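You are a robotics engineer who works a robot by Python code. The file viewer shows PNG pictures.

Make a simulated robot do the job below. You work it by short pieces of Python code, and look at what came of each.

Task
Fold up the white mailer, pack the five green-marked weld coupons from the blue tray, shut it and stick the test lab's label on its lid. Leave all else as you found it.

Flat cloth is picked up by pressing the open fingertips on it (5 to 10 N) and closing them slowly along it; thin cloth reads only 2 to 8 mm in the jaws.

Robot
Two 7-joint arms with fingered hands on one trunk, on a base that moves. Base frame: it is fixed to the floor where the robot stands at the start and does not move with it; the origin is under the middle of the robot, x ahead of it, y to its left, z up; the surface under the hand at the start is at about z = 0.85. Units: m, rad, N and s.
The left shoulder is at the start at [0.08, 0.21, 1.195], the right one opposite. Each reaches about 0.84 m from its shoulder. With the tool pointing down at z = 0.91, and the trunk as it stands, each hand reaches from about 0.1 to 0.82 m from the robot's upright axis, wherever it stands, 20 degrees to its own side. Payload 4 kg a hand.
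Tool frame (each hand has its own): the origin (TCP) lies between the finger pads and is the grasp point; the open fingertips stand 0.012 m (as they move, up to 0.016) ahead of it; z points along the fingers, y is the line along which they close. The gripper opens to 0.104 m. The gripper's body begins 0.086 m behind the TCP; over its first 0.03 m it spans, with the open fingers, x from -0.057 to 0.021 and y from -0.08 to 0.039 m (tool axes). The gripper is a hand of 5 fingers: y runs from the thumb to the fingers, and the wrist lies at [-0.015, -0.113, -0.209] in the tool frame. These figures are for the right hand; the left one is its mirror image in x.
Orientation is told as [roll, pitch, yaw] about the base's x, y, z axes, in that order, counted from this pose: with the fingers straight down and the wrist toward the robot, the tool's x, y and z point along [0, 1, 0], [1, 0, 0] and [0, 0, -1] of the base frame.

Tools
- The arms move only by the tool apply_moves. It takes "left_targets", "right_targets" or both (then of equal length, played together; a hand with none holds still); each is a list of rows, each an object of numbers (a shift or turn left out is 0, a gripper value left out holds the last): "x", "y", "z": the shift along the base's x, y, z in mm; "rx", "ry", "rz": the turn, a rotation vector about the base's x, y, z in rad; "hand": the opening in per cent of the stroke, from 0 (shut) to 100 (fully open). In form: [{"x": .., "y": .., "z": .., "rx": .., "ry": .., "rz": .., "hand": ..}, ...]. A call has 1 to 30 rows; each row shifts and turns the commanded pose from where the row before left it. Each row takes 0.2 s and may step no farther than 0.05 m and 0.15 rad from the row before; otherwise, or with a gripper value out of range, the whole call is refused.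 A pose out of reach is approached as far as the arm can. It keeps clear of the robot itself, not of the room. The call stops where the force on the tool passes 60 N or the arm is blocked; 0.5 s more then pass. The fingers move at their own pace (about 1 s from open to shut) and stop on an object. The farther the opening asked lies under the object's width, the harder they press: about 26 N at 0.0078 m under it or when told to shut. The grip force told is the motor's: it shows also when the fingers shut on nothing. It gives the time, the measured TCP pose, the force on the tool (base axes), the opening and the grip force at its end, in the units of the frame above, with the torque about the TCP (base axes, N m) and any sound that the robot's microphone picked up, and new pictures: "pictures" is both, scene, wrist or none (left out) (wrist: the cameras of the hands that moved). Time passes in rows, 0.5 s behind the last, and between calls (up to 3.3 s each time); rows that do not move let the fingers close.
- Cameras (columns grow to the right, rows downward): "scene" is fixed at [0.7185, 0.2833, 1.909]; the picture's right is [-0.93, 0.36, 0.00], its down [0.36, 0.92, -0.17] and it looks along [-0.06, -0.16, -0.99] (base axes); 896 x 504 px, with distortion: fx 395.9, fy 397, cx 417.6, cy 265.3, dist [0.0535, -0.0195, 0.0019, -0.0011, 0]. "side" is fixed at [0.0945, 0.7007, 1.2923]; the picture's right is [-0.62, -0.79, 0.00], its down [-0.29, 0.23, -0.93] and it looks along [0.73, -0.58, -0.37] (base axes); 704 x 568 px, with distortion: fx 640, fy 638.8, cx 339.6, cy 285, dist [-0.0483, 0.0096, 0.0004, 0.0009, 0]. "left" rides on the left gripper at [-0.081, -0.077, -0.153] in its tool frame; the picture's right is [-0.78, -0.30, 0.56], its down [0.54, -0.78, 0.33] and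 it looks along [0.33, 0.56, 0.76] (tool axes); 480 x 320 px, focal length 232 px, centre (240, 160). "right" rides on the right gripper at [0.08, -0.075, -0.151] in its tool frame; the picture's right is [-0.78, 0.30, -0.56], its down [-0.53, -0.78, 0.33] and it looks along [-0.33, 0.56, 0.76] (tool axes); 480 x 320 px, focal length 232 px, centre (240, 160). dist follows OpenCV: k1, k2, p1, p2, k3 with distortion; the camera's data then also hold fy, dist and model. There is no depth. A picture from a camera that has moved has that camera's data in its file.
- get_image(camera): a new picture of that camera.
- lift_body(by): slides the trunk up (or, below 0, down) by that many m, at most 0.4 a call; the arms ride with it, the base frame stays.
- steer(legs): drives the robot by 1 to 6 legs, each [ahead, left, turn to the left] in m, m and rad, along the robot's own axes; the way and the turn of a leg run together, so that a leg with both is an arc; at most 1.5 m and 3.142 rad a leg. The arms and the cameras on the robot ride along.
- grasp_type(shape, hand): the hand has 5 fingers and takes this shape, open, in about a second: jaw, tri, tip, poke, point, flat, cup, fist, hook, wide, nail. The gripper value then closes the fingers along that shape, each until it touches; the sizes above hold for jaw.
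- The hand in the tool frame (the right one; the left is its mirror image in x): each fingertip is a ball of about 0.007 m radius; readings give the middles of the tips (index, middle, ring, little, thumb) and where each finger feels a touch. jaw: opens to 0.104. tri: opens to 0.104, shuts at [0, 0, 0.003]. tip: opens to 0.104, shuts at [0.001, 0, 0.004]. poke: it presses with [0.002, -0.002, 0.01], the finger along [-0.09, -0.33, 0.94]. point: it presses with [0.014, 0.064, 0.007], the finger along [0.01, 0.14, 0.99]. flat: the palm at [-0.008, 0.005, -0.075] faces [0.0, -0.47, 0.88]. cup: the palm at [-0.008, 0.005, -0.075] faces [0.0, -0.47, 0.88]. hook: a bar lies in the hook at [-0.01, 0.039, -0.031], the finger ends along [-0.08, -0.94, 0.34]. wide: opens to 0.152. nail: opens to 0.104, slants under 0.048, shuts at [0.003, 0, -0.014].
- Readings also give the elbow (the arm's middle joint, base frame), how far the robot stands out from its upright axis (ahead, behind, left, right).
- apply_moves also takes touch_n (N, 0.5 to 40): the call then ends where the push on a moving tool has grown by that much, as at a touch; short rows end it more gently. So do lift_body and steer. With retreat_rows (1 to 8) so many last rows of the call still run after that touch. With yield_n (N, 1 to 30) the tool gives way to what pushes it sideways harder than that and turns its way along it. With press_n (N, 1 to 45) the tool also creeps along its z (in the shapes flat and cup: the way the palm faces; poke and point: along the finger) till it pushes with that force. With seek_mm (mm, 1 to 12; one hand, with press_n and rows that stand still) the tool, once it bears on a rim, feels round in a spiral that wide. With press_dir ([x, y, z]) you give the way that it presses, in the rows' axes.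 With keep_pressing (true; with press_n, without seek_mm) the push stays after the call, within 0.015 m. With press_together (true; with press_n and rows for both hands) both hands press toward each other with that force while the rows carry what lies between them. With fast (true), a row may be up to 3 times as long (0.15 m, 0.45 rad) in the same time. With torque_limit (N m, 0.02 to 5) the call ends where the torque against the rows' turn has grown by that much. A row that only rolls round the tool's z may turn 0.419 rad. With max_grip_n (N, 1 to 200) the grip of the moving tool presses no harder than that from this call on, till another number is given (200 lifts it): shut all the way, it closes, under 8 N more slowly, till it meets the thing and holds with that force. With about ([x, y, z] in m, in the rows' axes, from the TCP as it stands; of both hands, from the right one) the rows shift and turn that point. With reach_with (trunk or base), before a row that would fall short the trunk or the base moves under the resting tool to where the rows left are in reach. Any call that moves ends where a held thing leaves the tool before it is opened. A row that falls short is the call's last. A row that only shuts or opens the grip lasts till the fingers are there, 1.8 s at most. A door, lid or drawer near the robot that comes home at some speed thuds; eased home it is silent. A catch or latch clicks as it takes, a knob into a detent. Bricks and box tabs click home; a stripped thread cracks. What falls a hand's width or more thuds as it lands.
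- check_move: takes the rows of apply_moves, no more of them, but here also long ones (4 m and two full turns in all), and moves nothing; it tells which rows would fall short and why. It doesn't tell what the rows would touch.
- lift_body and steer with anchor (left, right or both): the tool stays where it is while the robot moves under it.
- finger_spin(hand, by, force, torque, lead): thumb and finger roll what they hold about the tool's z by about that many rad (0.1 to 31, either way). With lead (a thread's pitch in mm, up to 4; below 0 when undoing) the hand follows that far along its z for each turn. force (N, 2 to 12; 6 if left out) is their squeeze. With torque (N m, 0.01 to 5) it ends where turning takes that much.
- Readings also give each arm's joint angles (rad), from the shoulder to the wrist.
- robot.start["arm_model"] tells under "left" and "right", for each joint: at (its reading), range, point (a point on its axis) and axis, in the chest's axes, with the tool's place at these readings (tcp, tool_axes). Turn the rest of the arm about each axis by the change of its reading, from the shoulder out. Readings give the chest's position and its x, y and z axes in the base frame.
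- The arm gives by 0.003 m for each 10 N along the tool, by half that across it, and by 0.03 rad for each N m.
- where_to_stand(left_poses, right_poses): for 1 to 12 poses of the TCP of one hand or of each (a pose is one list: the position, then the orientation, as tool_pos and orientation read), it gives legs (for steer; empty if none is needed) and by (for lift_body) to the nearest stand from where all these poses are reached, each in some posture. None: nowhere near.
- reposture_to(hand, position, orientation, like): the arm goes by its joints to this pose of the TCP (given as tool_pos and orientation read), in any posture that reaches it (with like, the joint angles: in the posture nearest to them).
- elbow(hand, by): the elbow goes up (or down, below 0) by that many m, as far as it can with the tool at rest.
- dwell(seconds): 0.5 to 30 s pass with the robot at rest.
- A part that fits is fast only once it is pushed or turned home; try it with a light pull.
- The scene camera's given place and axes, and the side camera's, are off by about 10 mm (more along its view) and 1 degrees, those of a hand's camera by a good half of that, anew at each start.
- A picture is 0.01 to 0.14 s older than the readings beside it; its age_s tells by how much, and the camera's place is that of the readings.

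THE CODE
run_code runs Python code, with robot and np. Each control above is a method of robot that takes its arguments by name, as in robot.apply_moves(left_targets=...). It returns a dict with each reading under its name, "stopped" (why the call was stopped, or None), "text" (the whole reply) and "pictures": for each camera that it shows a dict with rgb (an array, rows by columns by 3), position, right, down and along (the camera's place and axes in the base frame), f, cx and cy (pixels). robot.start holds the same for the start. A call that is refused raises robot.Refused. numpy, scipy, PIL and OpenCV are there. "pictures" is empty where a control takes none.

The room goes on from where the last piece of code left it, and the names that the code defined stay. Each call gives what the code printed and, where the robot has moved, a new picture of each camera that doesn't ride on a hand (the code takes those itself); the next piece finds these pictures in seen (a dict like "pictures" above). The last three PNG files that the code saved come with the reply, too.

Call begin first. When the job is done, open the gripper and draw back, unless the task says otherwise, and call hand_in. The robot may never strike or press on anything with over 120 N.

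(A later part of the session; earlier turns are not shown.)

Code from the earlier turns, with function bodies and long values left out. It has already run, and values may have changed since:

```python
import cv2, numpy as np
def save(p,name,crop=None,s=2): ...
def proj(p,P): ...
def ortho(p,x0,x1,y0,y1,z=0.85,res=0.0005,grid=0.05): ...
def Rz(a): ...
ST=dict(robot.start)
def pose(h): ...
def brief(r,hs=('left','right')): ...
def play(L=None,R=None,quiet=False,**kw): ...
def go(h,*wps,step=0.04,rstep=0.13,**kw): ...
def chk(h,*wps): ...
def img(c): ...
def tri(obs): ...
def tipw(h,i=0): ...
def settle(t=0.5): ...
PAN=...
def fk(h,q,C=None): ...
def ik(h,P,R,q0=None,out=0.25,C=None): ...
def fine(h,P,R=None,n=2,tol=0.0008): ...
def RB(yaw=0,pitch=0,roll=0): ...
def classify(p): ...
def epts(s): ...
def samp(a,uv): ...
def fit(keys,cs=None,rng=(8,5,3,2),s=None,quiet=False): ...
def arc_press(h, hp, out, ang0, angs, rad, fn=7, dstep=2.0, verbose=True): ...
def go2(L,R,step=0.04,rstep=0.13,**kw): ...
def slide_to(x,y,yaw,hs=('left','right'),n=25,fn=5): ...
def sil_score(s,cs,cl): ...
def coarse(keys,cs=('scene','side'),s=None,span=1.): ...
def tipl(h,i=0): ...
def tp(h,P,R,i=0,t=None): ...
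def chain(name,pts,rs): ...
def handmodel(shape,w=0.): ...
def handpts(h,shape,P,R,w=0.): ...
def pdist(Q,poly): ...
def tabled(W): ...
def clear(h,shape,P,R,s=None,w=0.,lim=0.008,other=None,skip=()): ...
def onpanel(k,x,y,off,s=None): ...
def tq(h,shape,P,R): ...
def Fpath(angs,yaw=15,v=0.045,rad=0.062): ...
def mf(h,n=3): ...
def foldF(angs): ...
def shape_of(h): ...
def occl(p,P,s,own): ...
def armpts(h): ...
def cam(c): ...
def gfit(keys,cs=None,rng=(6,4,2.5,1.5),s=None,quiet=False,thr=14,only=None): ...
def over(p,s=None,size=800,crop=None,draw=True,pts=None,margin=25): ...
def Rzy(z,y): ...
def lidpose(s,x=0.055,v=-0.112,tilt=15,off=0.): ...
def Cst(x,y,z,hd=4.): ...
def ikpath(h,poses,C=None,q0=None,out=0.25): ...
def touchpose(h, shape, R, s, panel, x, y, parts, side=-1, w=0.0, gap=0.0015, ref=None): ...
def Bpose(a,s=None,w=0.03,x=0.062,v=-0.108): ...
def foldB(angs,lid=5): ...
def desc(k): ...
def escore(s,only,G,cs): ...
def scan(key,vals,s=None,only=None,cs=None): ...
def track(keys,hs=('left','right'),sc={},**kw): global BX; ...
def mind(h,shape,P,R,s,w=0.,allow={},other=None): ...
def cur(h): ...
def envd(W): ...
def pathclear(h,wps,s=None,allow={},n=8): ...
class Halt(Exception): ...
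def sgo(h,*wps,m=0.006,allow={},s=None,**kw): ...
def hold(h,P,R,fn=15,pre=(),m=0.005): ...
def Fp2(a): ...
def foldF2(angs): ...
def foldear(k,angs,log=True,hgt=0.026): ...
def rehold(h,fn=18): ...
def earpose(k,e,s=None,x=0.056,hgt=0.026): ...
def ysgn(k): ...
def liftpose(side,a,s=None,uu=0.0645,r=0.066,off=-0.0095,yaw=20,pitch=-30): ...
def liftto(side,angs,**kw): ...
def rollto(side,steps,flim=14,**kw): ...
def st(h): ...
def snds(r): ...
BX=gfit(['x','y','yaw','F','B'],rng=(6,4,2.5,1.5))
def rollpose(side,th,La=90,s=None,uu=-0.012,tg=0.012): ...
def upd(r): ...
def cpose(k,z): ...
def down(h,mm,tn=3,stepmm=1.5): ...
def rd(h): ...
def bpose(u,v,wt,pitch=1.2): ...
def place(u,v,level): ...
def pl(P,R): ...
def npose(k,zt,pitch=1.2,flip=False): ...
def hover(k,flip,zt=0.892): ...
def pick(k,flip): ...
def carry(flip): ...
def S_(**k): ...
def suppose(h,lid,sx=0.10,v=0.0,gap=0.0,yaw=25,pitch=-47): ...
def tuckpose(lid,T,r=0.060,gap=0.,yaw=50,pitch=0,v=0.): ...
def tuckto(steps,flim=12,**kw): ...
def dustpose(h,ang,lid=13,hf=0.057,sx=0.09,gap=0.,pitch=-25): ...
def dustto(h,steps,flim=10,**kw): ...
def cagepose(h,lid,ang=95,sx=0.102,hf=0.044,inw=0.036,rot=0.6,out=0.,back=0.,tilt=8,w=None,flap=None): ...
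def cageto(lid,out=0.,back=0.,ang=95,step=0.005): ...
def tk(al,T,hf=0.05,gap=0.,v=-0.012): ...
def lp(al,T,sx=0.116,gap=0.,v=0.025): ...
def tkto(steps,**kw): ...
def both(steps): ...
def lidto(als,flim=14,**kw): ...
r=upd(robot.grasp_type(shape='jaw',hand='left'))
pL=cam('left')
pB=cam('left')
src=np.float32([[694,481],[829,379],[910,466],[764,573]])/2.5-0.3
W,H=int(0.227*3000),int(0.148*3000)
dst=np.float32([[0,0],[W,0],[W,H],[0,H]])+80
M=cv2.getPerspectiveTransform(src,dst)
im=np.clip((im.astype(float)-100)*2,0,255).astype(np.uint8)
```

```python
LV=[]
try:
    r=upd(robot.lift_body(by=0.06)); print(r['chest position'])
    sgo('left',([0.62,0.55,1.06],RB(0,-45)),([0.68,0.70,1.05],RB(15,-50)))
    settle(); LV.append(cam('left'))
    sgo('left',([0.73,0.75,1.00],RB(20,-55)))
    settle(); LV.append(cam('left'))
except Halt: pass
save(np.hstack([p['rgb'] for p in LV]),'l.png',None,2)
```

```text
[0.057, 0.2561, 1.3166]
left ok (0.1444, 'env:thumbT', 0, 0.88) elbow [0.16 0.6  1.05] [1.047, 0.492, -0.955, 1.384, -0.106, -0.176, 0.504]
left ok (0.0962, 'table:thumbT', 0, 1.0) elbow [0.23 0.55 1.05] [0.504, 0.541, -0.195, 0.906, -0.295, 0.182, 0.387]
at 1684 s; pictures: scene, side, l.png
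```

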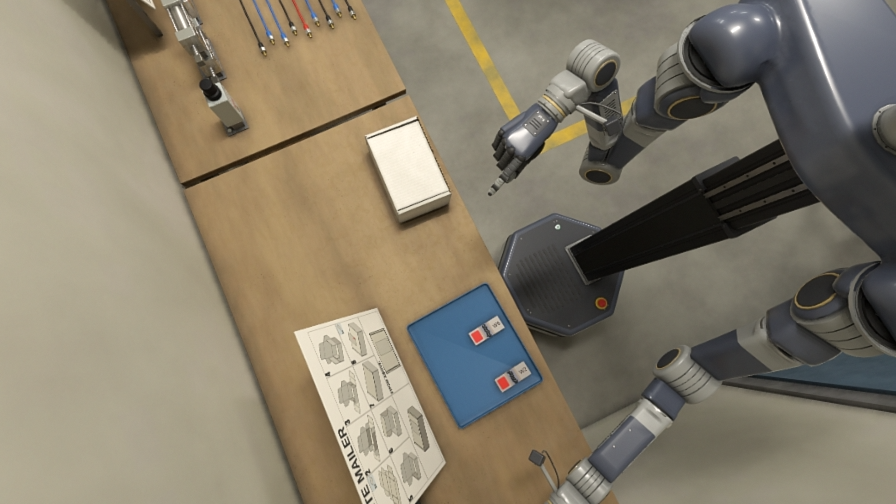

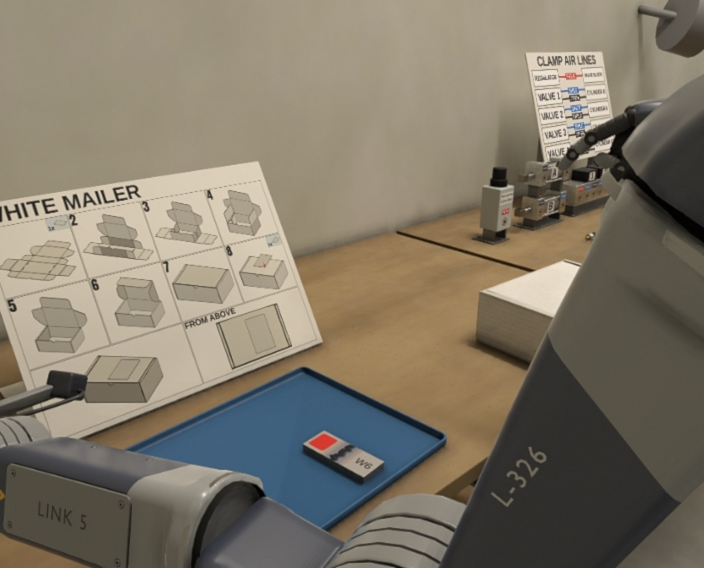

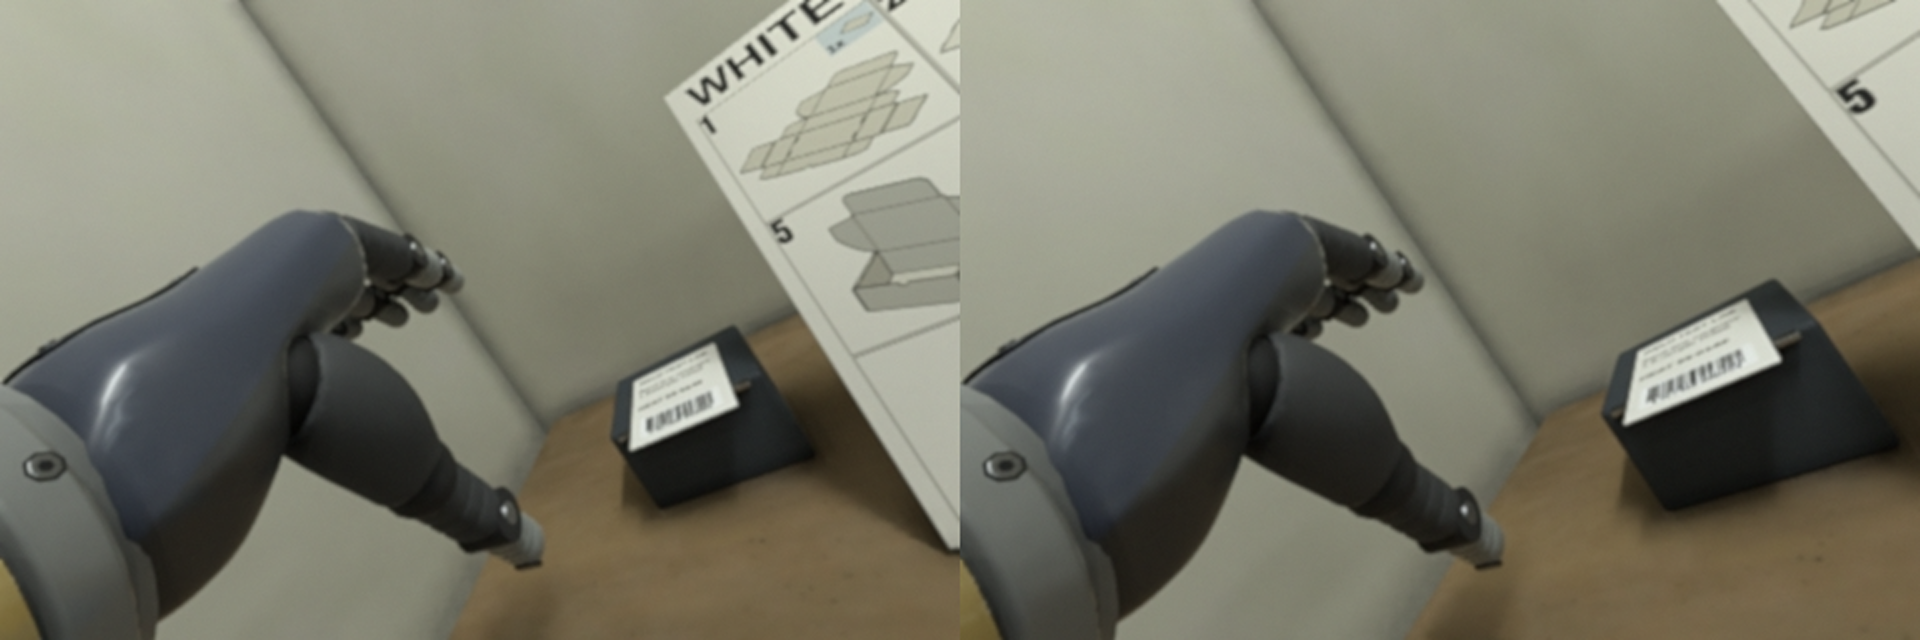

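```python
try:
    sgo('left',([0.70,0.70,1.10],RB(15,-40)))
    r=upd(robot.steer(legs=[[0.04,0.05,0.0]])); print(r['stopped'],r['robot x, y, heading'],r['left_elbow'],r['left_tool_pos'])
    r=upd(robot.lift_body(by=-0.04)); print(r['chest position'])
    sgo('left',([0.80,0.76,1.06],RB(20,-30)))
    settle(); LV.append(cam('left'))
    sgo('left',([0.74,0.74,1.0],RB(15,-55)),([0.76,0.74,0.96],RB(15,-60)))
    settle(); LV.append(cam('left'))
except Halt: pass
for p in LV: print(p['position'])
save(np.vstack([np.hstack([p['rgb'][100:300,230:480] for p in LV[:2]]),np.hstack([p['rgb'][100:300,230:480] for p in LV[2:4]])]),'l.png',None,4)
```

```text
left ok (0.1122, 'table:thumbT', 0, 0.12) elbow [0.2  0.65 1.09] [0.974, 0.742, -0.969, 1.424, 0.162, -0.546, 0.447]
None [0.0925, 0.3061, 0.082] [0.2317, 0.7022, 1.0897] [0.7344, 0.7568, 1.098]
[0.0915, 0.3094, 1.2786]
left ok (0.1383, 'env:thumbT', 0, 1.0) elbow [0.32 0.71 1.1 ] [0.691, 1.0, -0.869, 1.072, 0.215, -0.71, 0.538]
left ok (0.0538, 'table:thumbT', 1, 1.0) elbow [0.25 0.57 1.  ] [0.332, 0.442, -0.014, 0.967, -0.403, 0.318, 0.408]
[0.54068693 0.57604791 1.08278167]
[0.5997271  0.60997271 1.02141701]
[0.69748453 0.63136158 1.14774163]
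[0.61878503 0.61382232 0.96709156]
at 1692 s; pictures: scene, side, l.png
```

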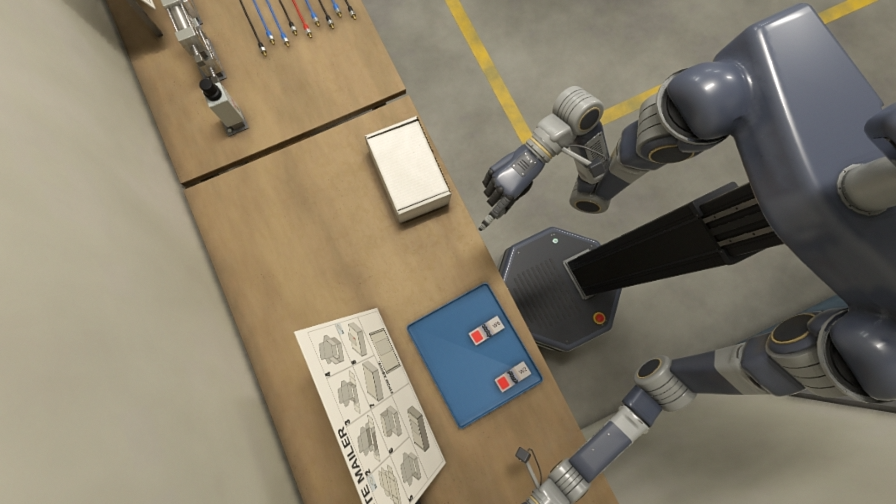

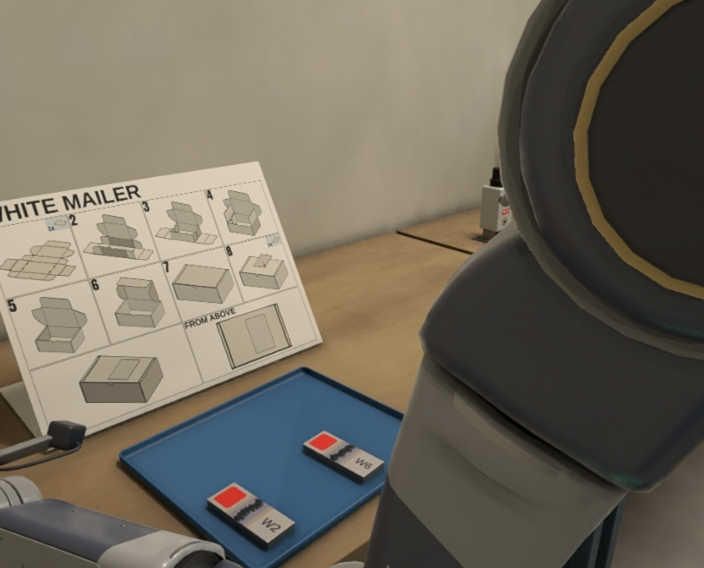

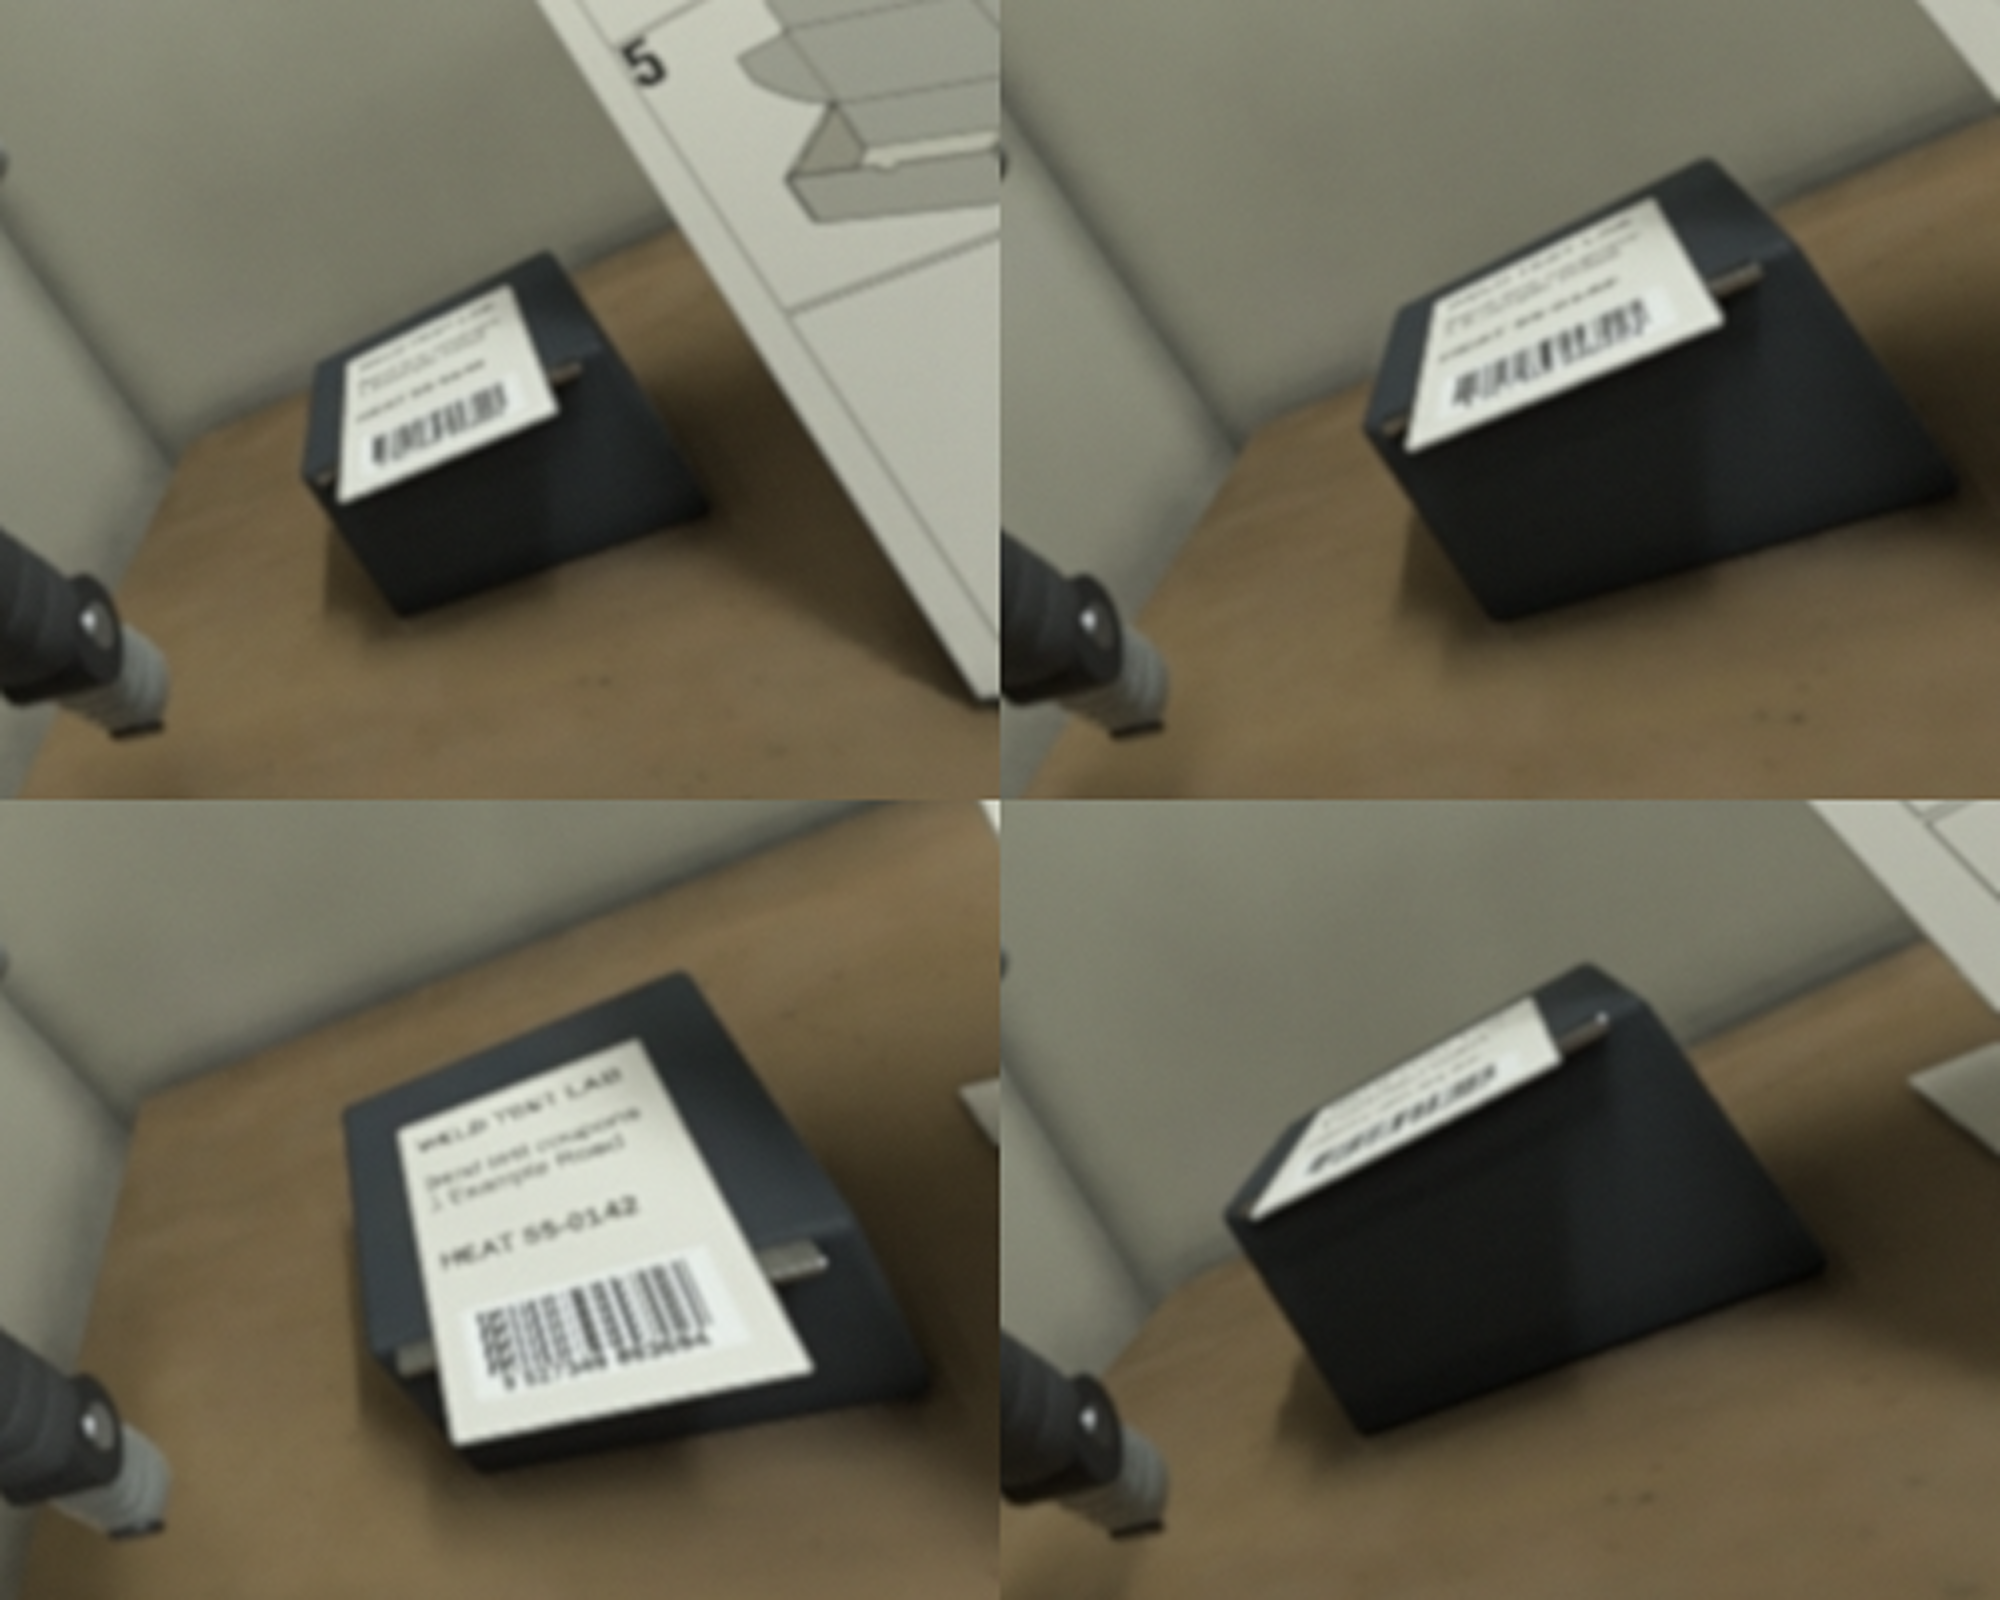

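```python
off=[(0,0),(1000,0),(0,800),(1000,800)]
def px(i,u,v): return np.array([(u-off[i][0])/4+230-0.375,(v-off[i][1])/4+100-0.375])
pts={'NL':[(338,503),(1406,454),(453,1446),(1250,1221)],'NR':[(561,410),(1726,320),(815,1370),(1562,1058)],'FR':[(511,284),(1654,197),(640,1038),(1533,996)],'FL':[(349,360),(1437,295),(396,1132),(1320,1108)],
'barR':[(581,370),(1760,275),(828,1263),(1607,1022)],'dNR':[(603,348),(1797,243),(855,1217),(1648,1003)],'dNL':[(302,476),(1364,428),(372,1350),(1226,1214)],'dFR':[(549,250),(1710,155),(686,968),(1587,961)],'dbot':[(405,617),(1500,622),(485,1474),(1368,1438)]}
LC={}
for k,v in pts.items():
    X,e=tri([(LV[i],px(i,*v[i])) for i in range(4)]); LC[k]=X; print(k,np.round(X,4),e)
print('w',np.linalg.norm(LC['NL']-LC['NR']),np.linalg.norm(LC['FL']-LC['FR']),'l',np.linalg.norm(LC['NL']-LC['FL']),np.linalg.norm(LC['NR']-LC['FR']))
d=(LC['FL']+LC['FR']-LC['NL']-LC['NR'])/2; print('yaw',np.degrees(np.arctan2(d[1],d[0])), 'near',(LC['NL']+LC['NR'])/2)
save(ortho(LV[2],0.78,1.0,0.6,0.82,z=LC['NL'][2],res=0.00025,grid=0.02),'a.png',None,1)
```

```text
NL [0.8176 0.7325 0.9248] [[0.7, -0.9], [-0.2, -0.1], [-0.8, 0.7], [0.1, 0.8]]
NR [0.831  0.6558 0.9255] [[-0.2, -1.0], [-0.3, 0.2], [0.2, 0.7], [0.6, 0.8]]
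FR [0.9432 0.6749 0.9258] [[0.1, -0.5], [0.0, 0.2], [-0.3, 0.4], [0.1, 0.2]]
FL [0.9281 0.749  0.928 ] [[0.0, -0.6], [-0.6, 1.1], [0.5, -0.1], [0.0, -0.2]]
barR [0.8576 0.6493 0.9229] [[0.5, -1.4], [-0.2, -0.5], [-1.1, 1.4], [0.5, 1.3]]
dNR [0.8702 0.6419 0.9214] [[0.9, -1.5], [-0.4, 0.7], [-1.0, 1.1], [-0.0, 0.4]]
dNL [0.8483 0.7565 0.9229] [[0.5, -0.9], [-0.1, -0.1], [-0.5, 0.5], [-0.2, 0.8]]
dFR [0.97   0.6597 0.924 ] [[0.2, -1.1], [-0.5, 0.3], [-0.6, 0.9], [0.7, 0.3]]
dbot [0.8479 0.755  0.8516] [[0.2, -0.5], [-0.1, 0.2], [-0.5, 0.3], [0.4, 0.2]]
w 0.0778592994164095 0.0756741942559171 l 0.1116910813818787 0.11374091807421599
yaw 9.088042153969786 near [0.82433797 0.69415114 0.92513713]
at 1692 s; pictures: a.png
```

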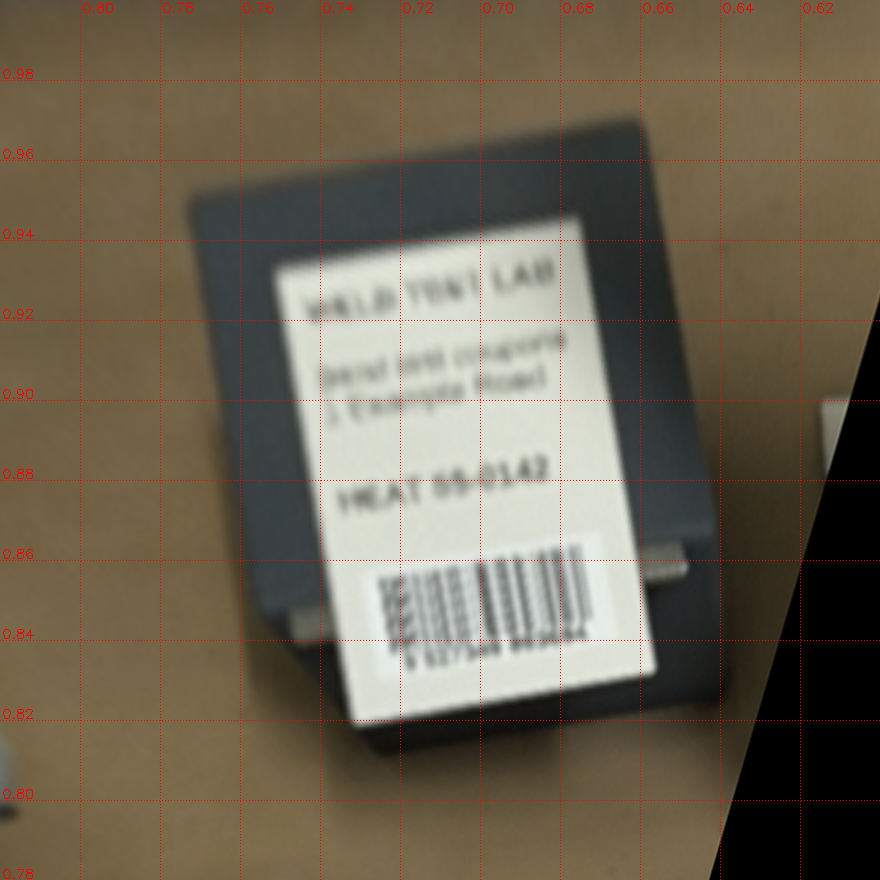

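```python
LY=9.8; LN=np.array([0.8245,0.694,0.925]); le=Rz(LY)@[1,0,0]; lf=Rz(LY)@[0,1,0]
RL=RB(LY-BX['yaw'],-64)
try:
    sgo('left',([0.72,0.70,1.05],RL))
    r=upd(robot.lift_body(by=-0.08)); print(r['chest position'],r['left_tool_pos'],r['right_tool_pos'])
    r=upd(robot.grasp_type(shape='tri',hand='left'))
    r=play(L=[{'hand':30.}]*4,quiet=True); print(r['left_fingertips'],r['left_width'])
    print(chk('left',(LN-0.04*le,RL),(LN+0.0125*le,RL),(LN+0.0125*le+[0,0,0.04],RL)))
    q,e,el=ik('left',LN+0.0125*le,RL,q0=np.array(ST['left_joint angles'])); print(q,e,el,fk('left',q)[1])
    print(ST['left_joint angles'],ST['left_elbow'])
except Halt: pass
```

```text
left ok (0.0674, 'table:thumbT', 0, 0.12) elbow [0.2  0.6  0.99] [0.798, 0.337, -0.616, 1.407, -0.707, 0.127, 0.918]
[0.091, 0.3086, 1.1968] [0.7196, 0.7009, 0.9723] [0.4753, 0.0912, 1.0177]
[[-0.0076, 0.0217, 0.004], [0.0095, 0.0231, 0.0036], [0.0255, -0.0068, -0.0551], [0.0371, -0.0092, -0.0622], [-0.0005, -0.0242, 0.0036]] 0.0319
every row is in reach
left fingertips at the last pose, as now bent (base frame): [[0.852, 0.689, 0.983], [0.849, 0.706, 0.984], [0.781, 0.711, 0.983], [0.773, 0.722, 0.985], [0.83, 0.694, 0.942]]
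[ 0.52555575  0.77942438 -0.85037348  0.69050499  0.74753906  0.45304943
 -0.16854987] 0.015143724117325785 [0.30555646 0.65333403 0.97413241] [[0.14907996 0.52539086 1.26681994]
 [0.14905816 0.5252954  1.19681982]
 [0.20091271 0.56167111 1.13281124]
 [0.30555646 0.65333403 0.97413241]
 [0.40332249 0.65166341 0.96614165]
 [0.59985945 0.67040606 0.91480084]
 [0.66765416 0.68213555 0.92812414]]
[0.794, 0.337, -0.609, 1.408, -0.74, 0.127, 0.951] [0.1933, 0.5964, 0.9089]
at 1698 s; pictures: scene, side
```

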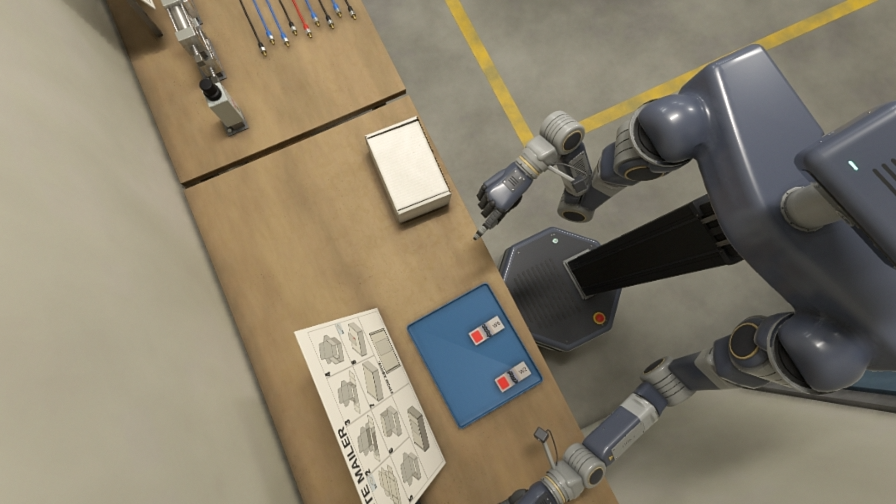

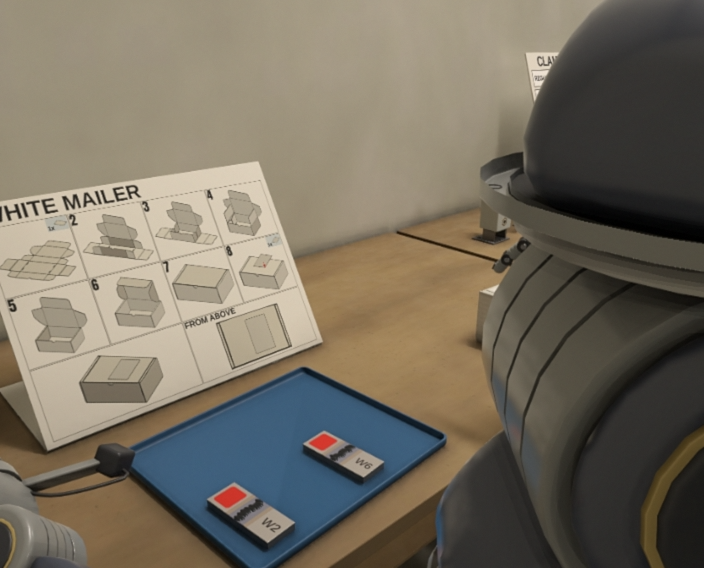

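```python
r=upd(robot.elbow(hand='left',by=0.06)); print(r['left_elbow'],r['left_joint angles'])
try:
    sgo('left',(LN-0.05*le+[0,0,0.02],RL),step=0.02)
    print(np.round(fk('left',np.array(ST['left_joint angles']))[1],3))
    r=go('left',(LN-0.025*le,RL),step=0.008,touch_n=6)
    fine('left',LN-0.025*le,RL)
except Halt: pass
print(pose('left')[0],LN-0.025*le,ST['left_elbow'])
p=cam('left'); LV.append(p)
def mark(p,P,s=4,crop=(200,110,440,300),col=(255,0,0)):
    a=cv2.resize(np.ascontiguousarray(p['rgb'][crop[1]:crop[3],crop[0]:crop[2]]),None,fx=s,fy=s,interpolation=cv2.INTER_CUBIC)
    for uv in proj(p,np.array(P)):
        cv2.circle(a,(int((uv[0]-crop[0]+0.5)*s),int((uv[1]-crop[1]+0.5)*s)),3,col,-1)
    return a
save(mark(p,[LC[k] for k in ('NL','NR','FR','FL','barR')]+[tipw('left',i) for i in (0,1,4)],s=5),'l.png',None,1)
```

```text
[0.3051, 0.4309, 0.9542] [-0.525, 0.644, 1.4, 1.41, -1.888, 0.754, 1.323]
left ok (0.0351, 'table:wrist', 0, 1.0) elbow [0.33 0.44 0.97] [-0.428, 0.752, 1.36, 1.143, -1.791, 0.716, 1.047]
[[0.15  0.524 1.267]
 [0.15  0.524 1.197]
 [0.208 0.504 1.131]
 [0.334 0.438 0.975]
 [0.393 0.517 0.973]
 [0.535 0.659 0.937]
 [0.602 0.67  0.951]]
t=1703.8 stop=None
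 l p=[0.7999, 0.6898, 0.9226] o=[-0.2, -63.8, 9.8] F=[-0.3, -0.4, -1.1] w=0.0319 g=0.0
  > left joints allow a turn about the tool's z of: [5.236, -5.411]
[0.8008 0.69   0.9264] [0.7998648  0.68974476 0.925     ] [0.3548, 0.4565, 0.9856]
at 1706 s; pictures: scene, side, l.png
```

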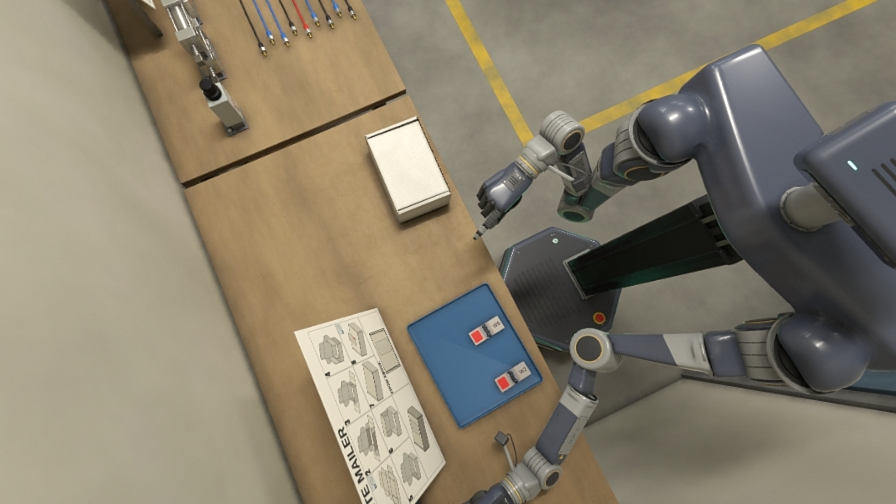

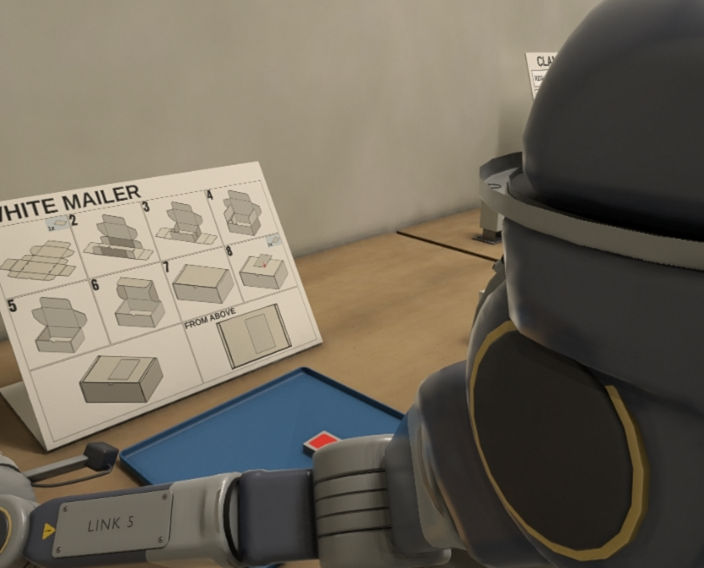

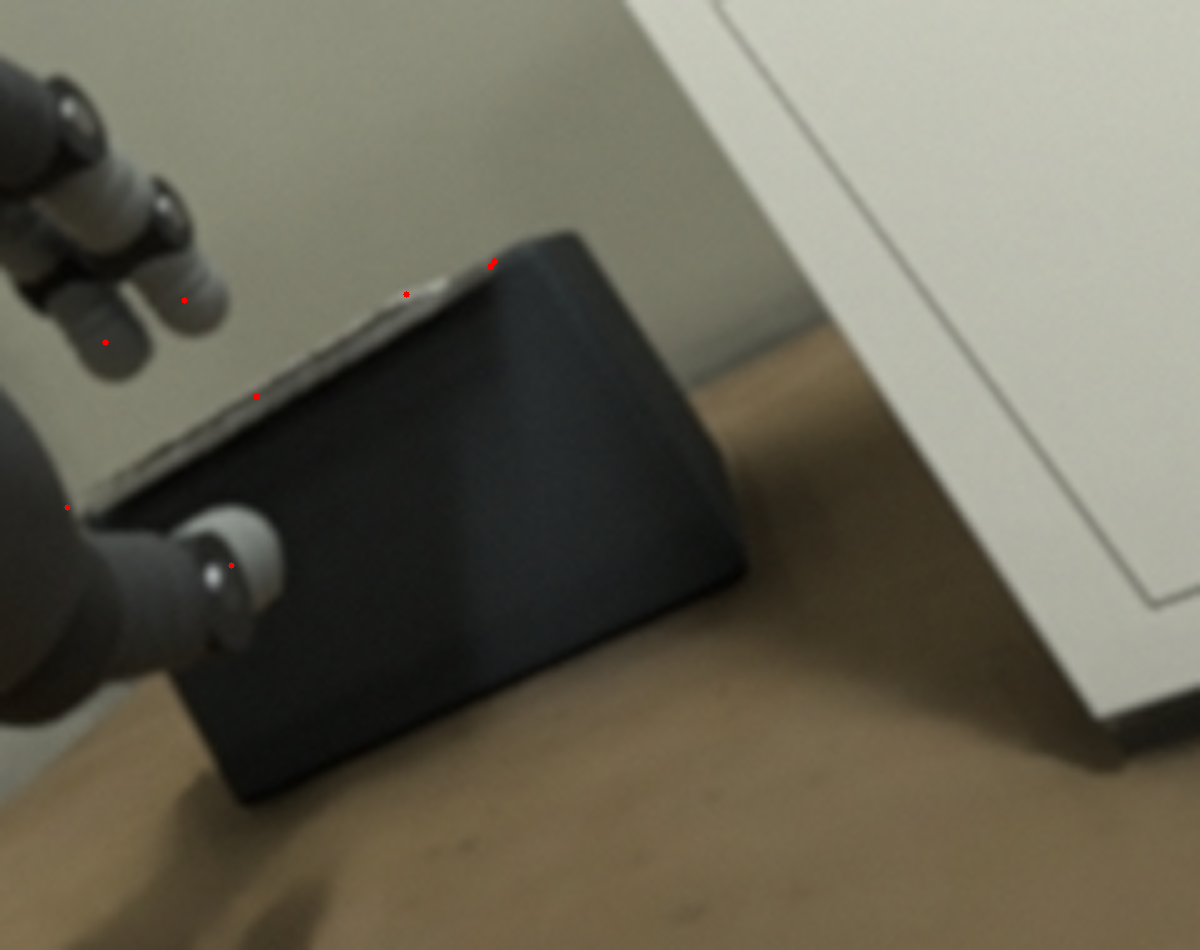

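```python
PG=LN+0.011*le+[0,0,0.0015]
r=go('left',(PG,RL),step=0.004,touch_n=3)
if not r['stopped']: fine('left',PG,RL)
print(pose('left')[0],PG,ST['left_elbow'],ST['left_joint angles'])
for i in (0,1,4):
    t=tipw('left',i)-LN; print(i,np.round([t@le,t@lf,t[2]],4))
p=cam('left'); LV.append(p)
save(mark(p,[LC[k] for k in ('NL','NR','FR','FL','barR')]+[tipw('left',i) for i in (0,1,4)],s=5),'l.png',None,1)
```

```text
t=1708.8 stop=None
 l p=[0.8358, 0.6985, 0.9255] o=[0.8, -63.9, 9.0] F=[-0.9, -0.1, 0.6] w=0.0319 g=0.0
  > left joints allow a turn about the tool's z of: [5.236, -5.585]
[0.835  0.6953 0.9268] [0.83533949 0.6958723  0.9265    ] [0.3785, 0.4813, 1.0047] [-0.188, 0.902, 1.332, 0.735, -1.714, 0.726, 0.731]
0 [ 0.0236 -0.0082  0.0196]
1 [0.0239 0.0089 0.0211]
4 [ 0.0033 -0.0009 -0.0216]
at 1711 s; pictures: scene, side, l.png
```

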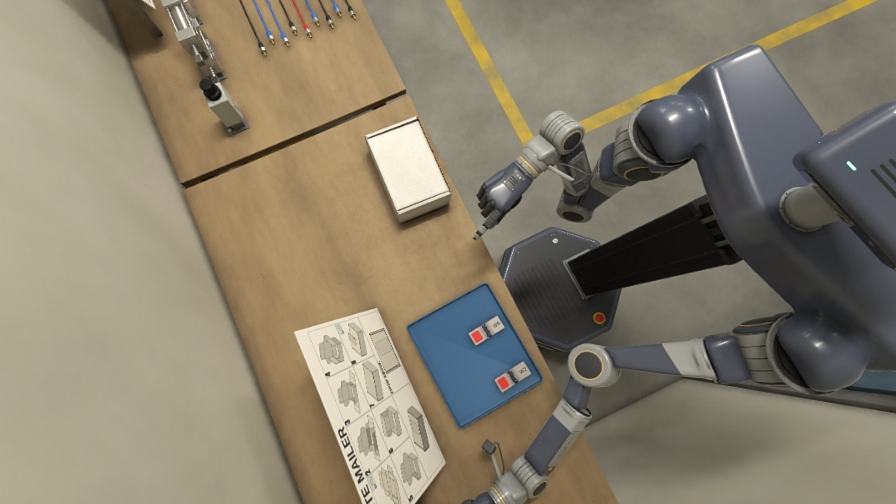

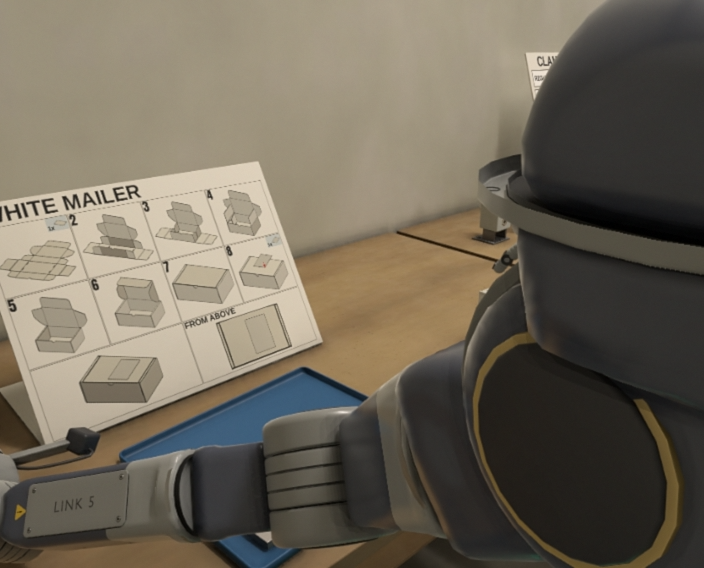

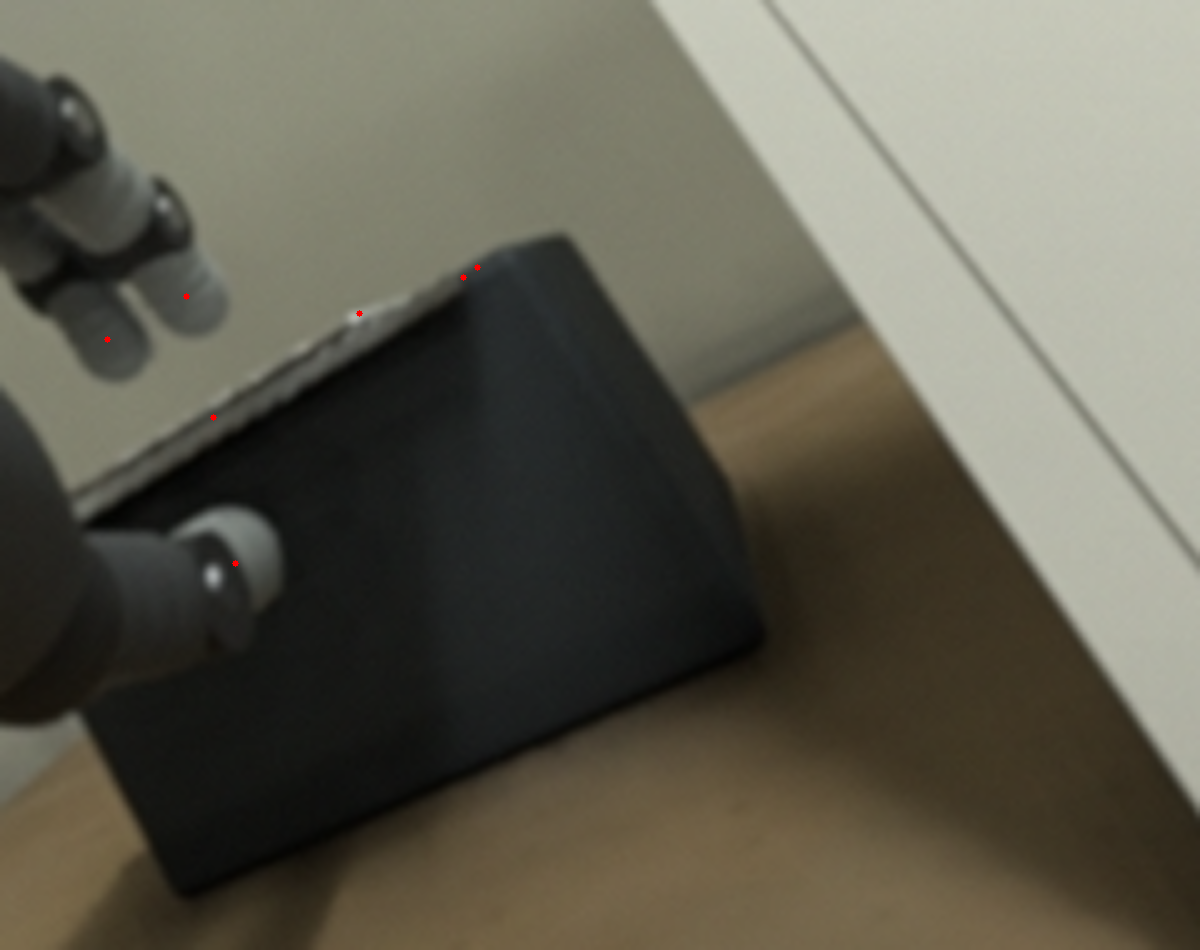

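```python
r=play(L=[{'hand':20.},{'hand':12.},{'hand':6.},{'hand':6.}],max_grip_n=8)
def tl():
    for i in (0,1,4):
        t=tipw('left',i)-LN; print(i,np.round([t@le,t@lf,t[2]],4))
tl()
p=cam('left'); a=mark(p,[LC[k] for k in ('NL','NR','FR','FL','barR')]+[tipw('left',i) for i in (0,1,4)],s=5,crop=(170,130,350,270))
save(a,'l.png',None,1)
```

```text
t=1714.1 stop=None
 l p=[0.8349, 0.6953, 0.9267] o=[0.3, -64.2, 9.5] F=[0.7, -0.3, 0.2] w=0.008 g=0.1
  > left_mean force: [-0.03, -0.02, -0.01]
  > right_mean force: [0.02, 0.07, 0.0]
  > left joints allow a turn about the tool's z of: [5.236, -5.585]
0 [ 0.0169 -0.0091  0.0095]
1 [0.0183 0.0086 0.0088]
4 [ 0.0083 -0.0004 -0.0094]
at 1714 s; pictures: scene, side, l.png
```

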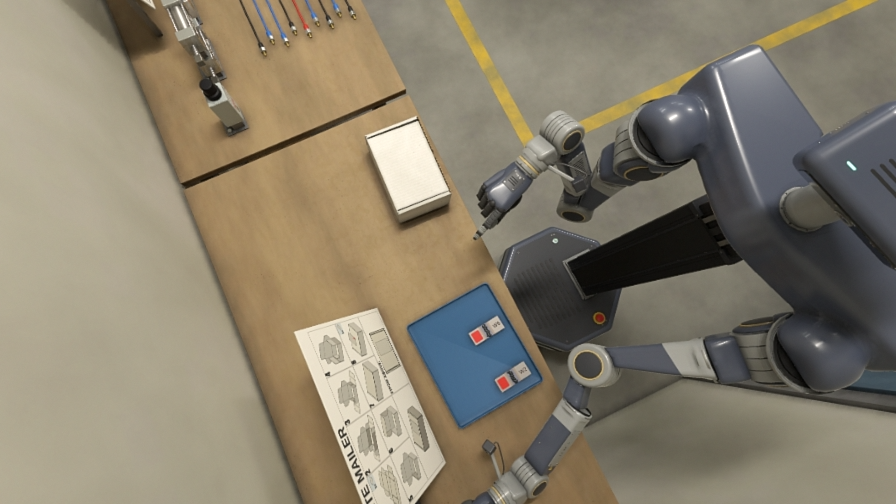

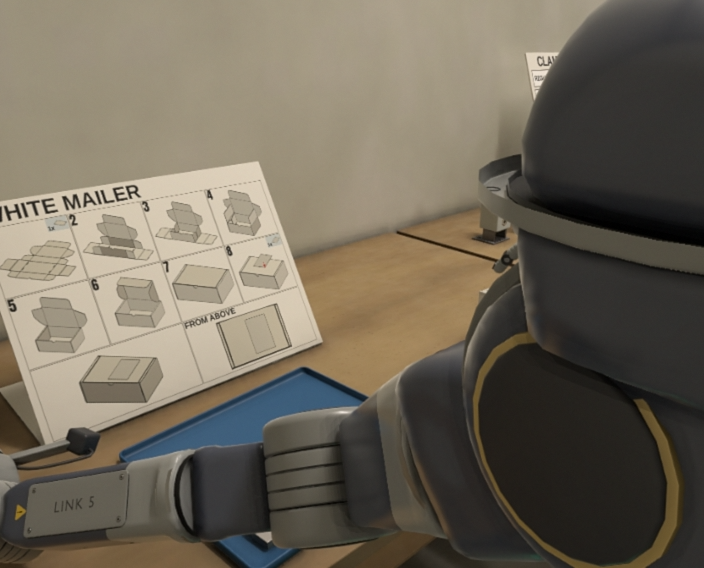

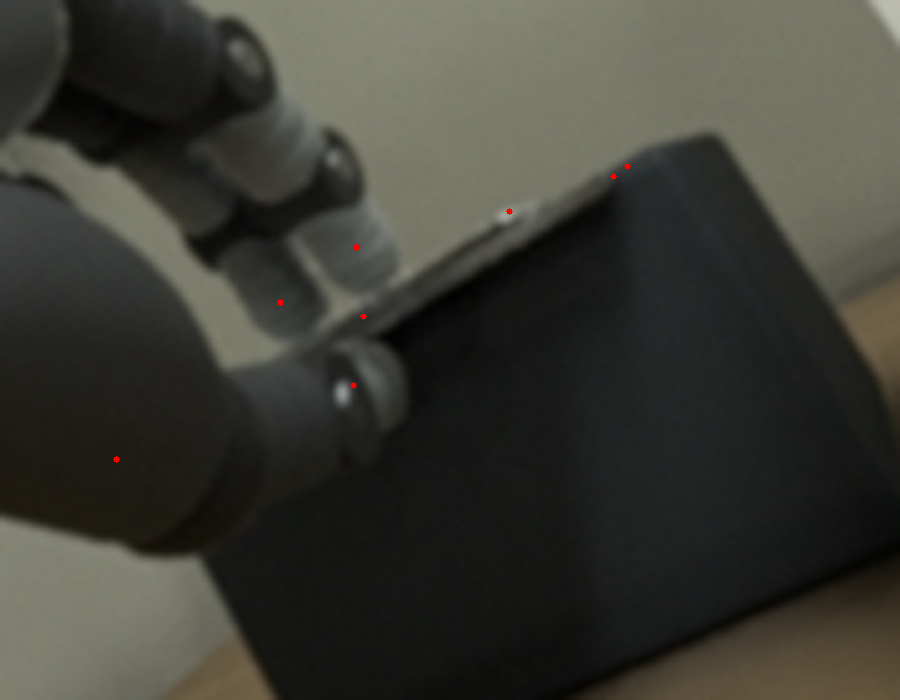

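```python
d=2*le
r=play(L=[{'x':float(d[0]),'y':float(d[1])},{'x':0.}],quiet=True,touch_n=3)
r=play(L=[{'hand':0.},{'hand':0.},{'hand':0.},{'hand':0.}],max_grip_n=8)
tl()
p=cam('left'); a=mark(p,[LC[k] for k in ('NL','NR','FR','FL','barR')]+[tipw('left',i) for i in (0,1,4)],s=5,crop=(170,130,350,270))
save(a,'l.png',None,1)
```

```text
t=1716.4 stop=None
 l p=[0.8386, 0.6955, 0.9277] o=[0.2, -64.6, 9.5] F=[1.0, -0.1, 2.5] w=0.0 g=8.0
  > left_mean force: [0.51, 0.11, 2.41]
  > left_touch: [[-0.0091, 0.0019, 0.0071], [0.0072, 0.0031, 0.008], -, -, [0.0004, -0.0047, -0.0073]]
  > right_mean force: [-0.2, 0.02, -0.07]
  > left joints allow a turn about the tool's z of: [5.236, -5.585]
0 [ 0.021  -0.0104  0.006 ]
1 [0.0202 0.0083 0.0064]
4 [ 0.0126 -0.0014 -0.0052]
at 1716 s; pictures: scene, side, l.png
```

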